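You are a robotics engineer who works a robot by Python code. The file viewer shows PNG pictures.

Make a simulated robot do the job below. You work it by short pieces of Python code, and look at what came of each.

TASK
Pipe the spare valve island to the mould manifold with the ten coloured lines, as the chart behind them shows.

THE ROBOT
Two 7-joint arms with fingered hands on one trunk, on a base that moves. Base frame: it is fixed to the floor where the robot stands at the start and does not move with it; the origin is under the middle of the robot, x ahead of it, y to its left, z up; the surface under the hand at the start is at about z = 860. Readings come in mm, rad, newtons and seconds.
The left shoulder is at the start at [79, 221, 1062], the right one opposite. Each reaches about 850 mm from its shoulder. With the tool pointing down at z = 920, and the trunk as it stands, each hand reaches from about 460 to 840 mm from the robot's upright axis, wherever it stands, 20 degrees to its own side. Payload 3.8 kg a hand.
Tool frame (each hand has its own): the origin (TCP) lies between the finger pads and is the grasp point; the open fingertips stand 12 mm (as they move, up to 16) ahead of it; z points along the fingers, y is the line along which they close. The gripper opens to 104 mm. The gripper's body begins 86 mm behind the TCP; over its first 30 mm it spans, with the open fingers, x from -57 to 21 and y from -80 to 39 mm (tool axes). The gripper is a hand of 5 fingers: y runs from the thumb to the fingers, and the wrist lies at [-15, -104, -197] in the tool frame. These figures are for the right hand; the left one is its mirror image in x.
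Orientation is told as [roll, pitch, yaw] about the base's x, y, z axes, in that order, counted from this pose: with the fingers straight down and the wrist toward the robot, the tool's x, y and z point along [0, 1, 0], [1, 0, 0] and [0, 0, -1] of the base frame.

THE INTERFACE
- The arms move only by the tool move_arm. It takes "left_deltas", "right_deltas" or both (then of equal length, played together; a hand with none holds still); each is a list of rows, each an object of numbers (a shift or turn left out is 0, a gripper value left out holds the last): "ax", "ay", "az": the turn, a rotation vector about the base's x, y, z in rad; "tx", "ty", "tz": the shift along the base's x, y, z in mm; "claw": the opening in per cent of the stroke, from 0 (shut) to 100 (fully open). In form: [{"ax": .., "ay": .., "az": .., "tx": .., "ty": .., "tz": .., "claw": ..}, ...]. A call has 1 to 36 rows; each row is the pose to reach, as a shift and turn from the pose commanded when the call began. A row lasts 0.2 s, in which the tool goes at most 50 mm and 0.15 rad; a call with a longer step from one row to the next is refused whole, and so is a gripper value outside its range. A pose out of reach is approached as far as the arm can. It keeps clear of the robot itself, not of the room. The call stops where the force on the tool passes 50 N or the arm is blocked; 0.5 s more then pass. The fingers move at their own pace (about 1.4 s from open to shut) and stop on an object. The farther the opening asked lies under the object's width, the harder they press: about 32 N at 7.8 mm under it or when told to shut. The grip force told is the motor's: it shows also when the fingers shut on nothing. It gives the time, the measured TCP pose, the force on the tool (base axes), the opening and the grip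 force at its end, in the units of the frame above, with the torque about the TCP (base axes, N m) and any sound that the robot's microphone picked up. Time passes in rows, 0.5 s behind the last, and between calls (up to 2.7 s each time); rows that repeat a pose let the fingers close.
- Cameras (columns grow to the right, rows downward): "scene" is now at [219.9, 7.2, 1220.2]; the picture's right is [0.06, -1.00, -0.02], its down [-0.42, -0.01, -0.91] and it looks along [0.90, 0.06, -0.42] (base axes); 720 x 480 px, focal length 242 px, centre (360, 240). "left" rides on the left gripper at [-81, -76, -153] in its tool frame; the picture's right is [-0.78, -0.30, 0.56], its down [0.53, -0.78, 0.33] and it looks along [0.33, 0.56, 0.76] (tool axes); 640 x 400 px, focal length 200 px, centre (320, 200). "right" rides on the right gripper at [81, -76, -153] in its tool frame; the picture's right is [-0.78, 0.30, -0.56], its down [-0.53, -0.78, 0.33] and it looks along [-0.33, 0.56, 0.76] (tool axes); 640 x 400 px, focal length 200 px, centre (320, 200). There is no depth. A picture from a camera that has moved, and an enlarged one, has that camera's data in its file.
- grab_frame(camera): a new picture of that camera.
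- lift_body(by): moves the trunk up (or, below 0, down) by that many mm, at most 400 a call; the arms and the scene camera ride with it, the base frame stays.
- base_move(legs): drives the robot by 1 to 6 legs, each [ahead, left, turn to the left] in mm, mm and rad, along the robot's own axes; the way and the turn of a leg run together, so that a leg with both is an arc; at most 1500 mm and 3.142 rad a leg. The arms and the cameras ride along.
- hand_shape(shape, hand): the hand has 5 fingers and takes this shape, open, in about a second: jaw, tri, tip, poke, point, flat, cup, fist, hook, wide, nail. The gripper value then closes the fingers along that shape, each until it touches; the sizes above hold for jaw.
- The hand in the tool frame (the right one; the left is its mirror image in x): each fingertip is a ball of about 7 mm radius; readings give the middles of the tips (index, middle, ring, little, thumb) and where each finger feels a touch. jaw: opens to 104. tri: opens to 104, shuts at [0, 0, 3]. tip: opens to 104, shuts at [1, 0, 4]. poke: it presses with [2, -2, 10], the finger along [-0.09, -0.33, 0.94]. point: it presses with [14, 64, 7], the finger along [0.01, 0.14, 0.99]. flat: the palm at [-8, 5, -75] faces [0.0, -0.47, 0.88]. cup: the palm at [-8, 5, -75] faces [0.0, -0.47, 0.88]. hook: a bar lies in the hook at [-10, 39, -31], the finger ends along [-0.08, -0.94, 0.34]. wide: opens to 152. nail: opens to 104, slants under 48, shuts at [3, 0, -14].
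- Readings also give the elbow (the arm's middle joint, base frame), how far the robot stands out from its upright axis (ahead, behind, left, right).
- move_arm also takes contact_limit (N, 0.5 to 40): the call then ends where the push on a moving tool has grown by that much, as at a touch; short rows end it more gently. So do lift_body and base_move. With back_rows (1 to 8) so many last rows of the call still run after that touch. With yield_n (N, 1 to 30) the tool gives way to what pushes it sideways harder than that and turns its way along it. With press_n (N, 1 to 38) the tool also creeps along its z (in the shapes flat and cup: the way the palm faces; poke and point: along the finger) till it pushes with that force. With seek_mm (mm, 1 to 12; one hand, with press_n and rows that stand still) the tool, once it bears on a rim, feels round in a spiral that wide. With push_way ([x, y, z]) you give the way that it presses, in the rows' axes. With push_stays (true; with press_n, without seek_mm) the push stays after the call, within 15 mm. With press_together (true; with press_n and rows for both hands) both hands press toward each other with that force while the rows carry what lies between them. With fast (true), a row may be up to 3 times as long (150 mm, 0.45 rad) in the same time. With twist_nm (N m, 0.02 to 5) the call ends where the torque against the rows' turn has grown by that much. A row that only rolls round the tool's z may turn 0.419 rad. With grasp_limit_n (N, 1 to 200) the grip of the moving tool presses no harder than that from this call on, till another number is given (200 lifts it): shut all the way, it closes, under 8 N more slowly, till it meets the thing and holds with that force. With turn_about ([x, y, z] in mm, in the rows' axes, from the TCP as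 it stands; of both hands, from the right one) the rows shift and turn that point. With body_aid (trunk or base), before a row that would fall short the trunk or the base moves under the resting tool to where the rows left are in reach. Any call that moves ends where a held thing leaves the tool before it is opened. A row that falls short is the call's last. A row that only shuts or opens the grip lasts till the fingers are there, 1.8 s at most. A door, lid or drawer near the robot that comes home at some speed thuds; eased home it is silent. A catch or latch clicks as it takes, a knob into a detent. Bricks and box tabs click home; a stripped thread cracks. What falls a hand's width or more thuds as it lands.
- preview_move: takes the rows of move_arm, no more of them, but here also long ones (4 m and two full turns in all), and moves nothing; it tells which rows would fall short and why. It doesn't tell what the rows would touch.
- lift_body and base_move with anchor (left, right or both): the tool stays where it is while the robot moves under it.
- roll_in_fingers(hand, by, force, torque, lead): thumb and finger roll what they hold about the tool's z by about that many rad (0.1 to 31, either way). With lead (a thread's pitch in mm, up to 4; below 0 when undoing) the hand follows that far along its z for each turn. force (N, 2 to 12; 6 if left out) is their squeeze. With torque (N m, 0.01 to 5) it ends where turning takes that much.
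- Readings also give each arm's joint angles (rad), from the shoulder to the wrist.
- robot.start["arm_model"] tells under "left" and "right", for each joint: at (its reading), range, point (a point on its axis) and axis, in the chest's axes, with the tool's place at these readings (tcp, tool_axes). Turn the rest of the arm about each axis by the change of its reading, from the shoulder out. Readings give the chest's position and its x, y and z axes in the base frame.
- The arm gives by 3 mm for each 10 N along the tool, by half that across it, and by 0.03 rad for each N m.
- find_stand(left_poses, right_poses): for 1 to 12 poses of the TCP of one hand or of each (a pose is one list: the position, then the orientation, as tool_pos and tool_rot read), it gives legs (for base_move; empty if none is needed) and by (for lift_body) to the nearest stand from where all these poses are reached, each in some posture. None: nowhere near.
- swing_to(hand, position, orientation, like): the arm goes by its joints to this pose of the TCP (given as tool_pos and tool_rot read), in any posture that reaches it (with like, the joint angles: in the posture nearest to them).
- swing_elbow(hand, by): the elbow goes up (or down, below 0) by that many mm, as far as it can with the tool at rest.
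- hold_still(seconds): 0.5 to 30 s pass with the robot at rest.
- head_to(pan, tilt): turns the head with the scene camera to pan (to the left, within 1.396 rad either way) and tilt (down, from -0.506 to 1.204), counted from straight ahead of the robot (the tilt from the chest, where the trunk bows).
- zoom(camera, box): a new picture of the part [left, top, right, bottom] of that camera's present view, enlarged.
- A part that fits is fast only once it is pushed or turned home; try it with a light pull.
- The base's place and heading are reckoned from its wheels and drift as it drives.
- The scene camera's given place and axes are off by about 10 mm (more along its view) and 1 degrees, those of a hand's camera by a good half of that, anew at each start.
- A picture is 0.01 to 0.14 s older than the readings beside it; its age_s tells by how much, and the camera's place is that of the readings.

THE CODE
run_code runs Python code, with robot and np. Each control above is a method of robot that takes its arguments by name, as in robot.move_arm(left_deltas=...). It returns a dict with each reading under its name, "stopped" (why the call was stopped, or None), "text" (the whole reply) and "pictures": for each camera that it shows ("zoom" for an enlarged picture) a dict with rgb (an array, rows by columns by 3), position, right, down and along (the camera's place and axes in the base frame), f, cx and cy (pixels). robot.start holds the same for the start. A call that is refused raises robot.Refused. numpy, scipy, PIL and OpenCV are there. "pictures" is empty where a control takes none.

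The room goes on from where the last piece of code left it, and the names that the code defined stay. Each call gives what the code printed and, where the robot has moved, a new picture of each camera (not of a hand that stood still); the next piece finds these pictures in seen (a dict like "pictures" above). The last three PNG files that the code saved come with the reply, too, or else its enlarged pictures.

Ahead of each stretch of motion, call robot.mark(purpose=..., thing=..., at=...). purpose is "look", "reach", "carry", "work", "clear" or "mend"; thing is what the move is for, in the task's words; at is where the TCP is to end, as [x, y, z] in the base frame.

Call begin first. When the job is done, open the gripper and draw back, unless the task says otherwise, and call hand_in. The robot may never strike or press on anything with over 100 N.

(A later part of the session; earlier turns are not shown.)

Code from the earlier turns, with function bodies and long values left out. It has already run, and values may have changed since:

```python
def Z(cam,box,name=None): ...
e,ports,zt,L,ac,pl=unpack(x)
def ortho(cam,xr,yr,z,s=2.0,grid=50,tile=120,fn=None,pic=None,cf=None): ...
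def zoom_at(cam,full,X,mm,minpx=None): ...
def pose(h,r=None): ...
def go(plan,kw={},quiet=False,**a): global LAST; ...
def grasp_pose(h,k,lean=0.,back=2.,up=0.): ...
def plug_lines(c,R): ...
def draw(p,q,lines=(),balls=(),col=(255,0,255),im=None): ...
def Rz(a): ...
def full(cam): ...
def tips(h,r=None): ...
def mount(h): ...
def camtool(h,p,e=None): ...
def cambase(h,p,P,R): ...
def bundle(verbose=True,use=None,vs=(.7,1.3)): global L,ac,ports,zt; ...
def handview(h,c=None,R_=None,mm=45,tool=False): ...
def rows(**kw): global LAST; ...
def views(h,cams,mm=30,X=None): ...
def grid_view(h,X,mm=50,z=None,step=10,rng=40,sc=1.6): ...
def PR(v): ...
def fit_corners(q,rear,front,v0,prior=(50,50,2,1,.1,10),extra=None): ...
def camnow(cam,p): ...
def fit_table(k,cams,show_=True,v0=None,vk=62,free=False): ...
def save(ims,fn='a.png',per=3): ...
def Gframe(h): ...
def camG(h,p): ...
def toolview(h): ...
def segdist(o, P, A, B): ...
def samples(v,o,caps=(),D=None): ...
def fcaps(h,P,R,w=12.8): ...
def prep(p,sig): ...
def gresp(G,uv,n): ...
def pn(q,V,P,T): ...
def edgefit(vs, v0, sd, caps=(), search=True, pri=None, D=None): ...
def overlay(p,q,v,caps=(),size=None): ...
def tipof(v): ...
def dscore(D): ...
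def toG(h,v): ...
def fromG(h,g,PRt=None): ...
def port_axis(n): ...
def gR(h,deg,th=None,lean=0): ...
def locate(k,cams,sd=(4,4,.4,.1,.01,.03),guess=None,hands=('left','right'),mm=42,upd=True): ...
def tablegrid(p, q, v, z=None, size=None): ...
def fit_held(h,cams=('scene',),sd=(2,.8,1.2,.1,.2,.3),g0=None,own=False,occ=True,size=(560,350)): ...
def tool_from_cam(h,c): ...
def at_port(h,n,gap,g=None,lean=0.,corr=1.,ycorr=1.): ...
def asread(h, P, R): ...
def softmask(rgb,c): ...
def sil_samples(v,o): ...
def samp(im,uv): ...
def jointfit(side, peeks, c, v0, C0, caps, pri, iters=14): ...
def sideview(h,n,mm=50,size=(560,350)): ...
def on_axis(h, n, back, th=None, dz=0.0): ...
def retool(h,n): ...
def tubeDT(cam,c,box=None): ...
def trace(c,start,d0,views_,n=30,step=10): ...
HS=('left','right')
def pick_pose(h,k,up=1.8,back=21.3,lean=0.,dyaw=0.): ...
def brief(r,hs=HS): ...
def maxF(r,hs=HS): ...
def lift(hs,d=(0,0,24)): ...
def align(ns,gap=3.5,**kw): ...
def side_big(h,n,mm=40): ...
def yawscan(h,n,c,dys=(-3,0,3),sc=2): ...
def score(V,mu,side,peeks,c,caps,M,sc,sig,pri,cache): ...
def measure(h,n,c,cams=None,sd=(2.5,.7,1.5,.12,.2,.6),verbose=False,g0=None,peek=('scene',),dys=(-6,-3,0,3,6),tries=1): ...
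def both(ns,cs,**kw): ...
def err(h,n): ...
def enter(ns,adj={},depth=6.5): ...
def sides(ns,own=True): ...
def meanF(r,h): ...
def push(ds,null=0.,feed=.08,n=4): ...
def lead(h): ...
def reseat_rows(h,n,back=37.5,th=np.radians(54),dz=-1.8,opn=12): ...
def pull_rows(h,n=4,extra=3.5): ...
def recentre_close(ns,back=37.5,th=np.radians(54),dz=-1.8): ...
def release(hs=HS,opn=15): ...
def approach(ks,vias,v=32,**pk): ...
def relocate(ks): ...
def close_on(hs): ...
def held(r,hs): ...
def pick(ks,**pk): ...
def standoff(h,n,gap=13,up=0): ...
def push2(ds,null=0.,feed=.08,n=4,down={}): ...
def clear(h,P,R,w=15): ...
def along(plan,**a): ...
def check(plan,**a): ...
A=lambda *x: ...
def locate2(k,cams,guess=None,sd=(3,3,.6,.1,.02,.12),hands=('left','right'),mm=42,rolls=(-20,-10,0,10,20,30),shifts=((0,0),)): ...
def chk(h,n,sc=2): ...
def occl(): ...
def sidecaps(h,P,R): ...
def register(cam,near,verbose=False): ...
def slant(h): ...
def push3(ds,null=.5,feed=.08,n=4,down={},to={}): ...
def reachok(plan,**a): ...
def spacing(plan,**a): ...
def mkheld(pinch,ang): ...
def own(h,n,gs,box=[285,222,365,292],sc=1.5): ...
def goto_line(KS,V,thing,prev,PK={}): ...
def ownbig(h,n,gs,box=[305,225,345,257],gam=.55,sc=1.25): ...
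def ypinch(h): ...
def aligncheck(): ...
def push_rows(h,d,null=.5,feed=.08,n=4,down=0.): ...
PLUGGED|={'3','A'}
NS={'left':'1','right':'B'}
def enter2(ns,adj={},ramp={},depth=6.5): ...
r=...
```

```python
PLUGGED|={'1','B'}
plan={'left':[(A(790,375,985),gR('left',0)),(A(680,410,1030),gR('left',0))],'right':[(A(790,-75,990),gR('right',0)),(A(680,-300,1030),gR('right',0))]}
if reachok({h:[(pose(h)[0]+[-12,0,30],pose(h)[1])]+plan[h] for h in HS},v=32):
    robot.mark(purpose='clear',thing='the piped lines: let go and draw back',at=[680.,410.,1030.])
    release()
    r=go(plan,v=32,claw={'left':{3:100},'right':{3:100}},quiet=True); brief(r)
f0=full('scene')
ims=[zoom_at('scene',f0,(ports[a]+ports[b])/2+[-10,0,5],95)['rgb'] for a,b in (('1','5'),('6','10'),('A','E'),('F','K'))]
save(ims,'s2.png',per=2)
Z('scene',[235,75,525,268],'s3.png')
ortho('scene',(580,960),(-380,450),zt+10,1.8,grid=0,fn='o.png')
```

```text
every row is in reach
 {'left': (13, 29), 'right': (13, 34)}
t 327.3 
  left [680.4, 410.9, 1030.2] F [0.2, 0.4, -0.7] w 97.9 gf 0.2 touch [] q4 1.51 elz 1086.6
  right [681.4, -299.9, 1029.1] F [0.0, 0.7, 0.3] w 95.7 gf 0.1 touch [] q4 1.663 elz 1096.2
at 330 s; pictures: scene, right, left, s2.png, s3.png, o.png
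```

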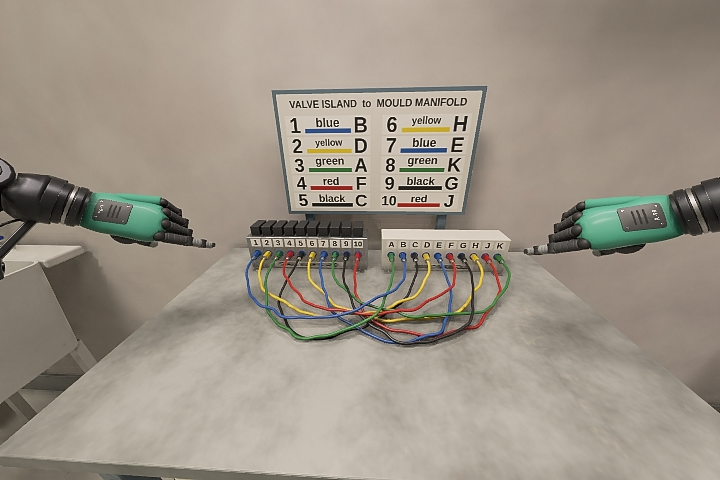

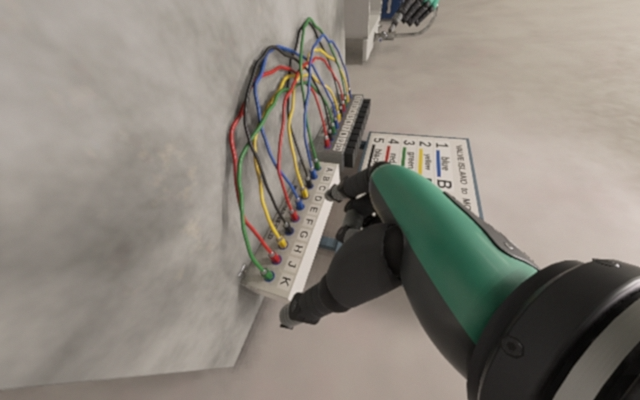

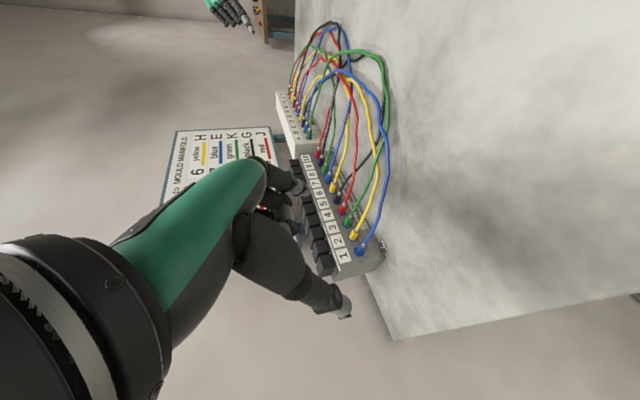

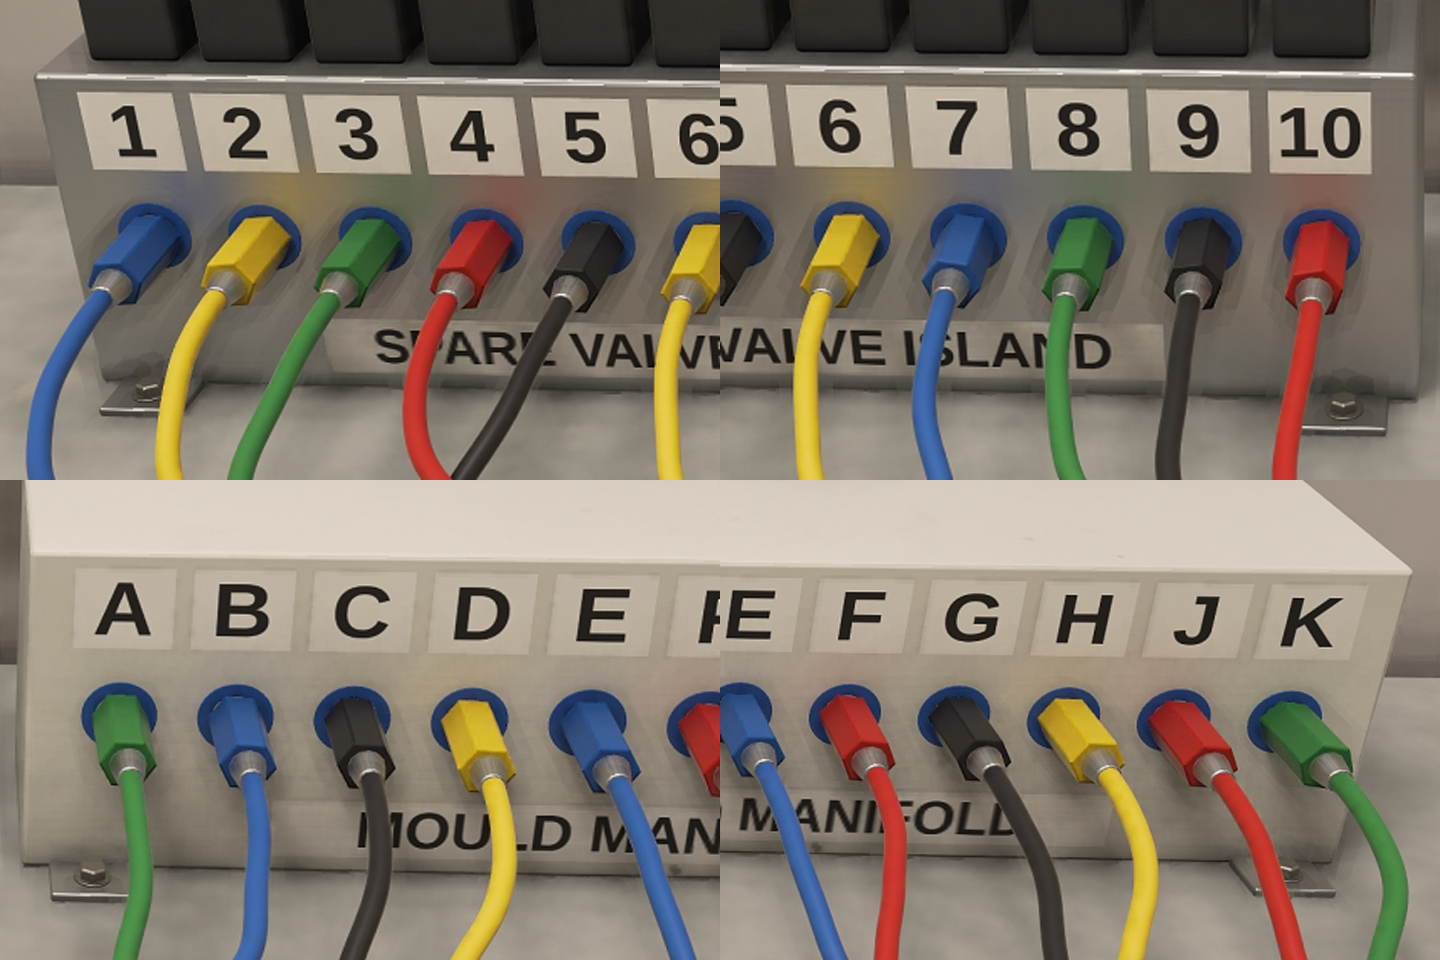

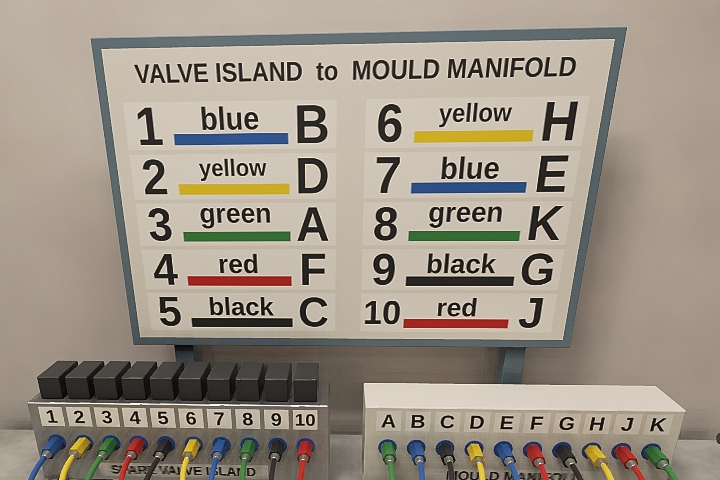

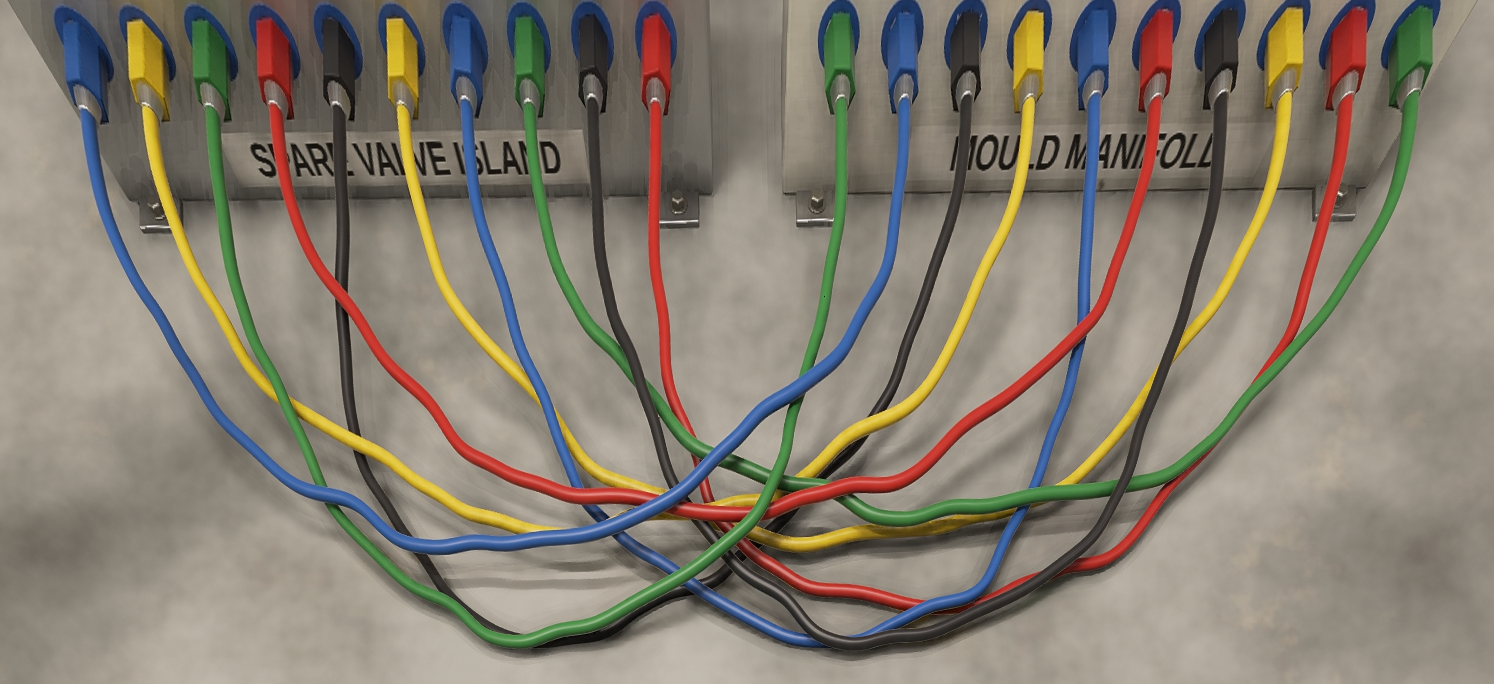

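Request:
hand_in()

```text
Handed in.
```

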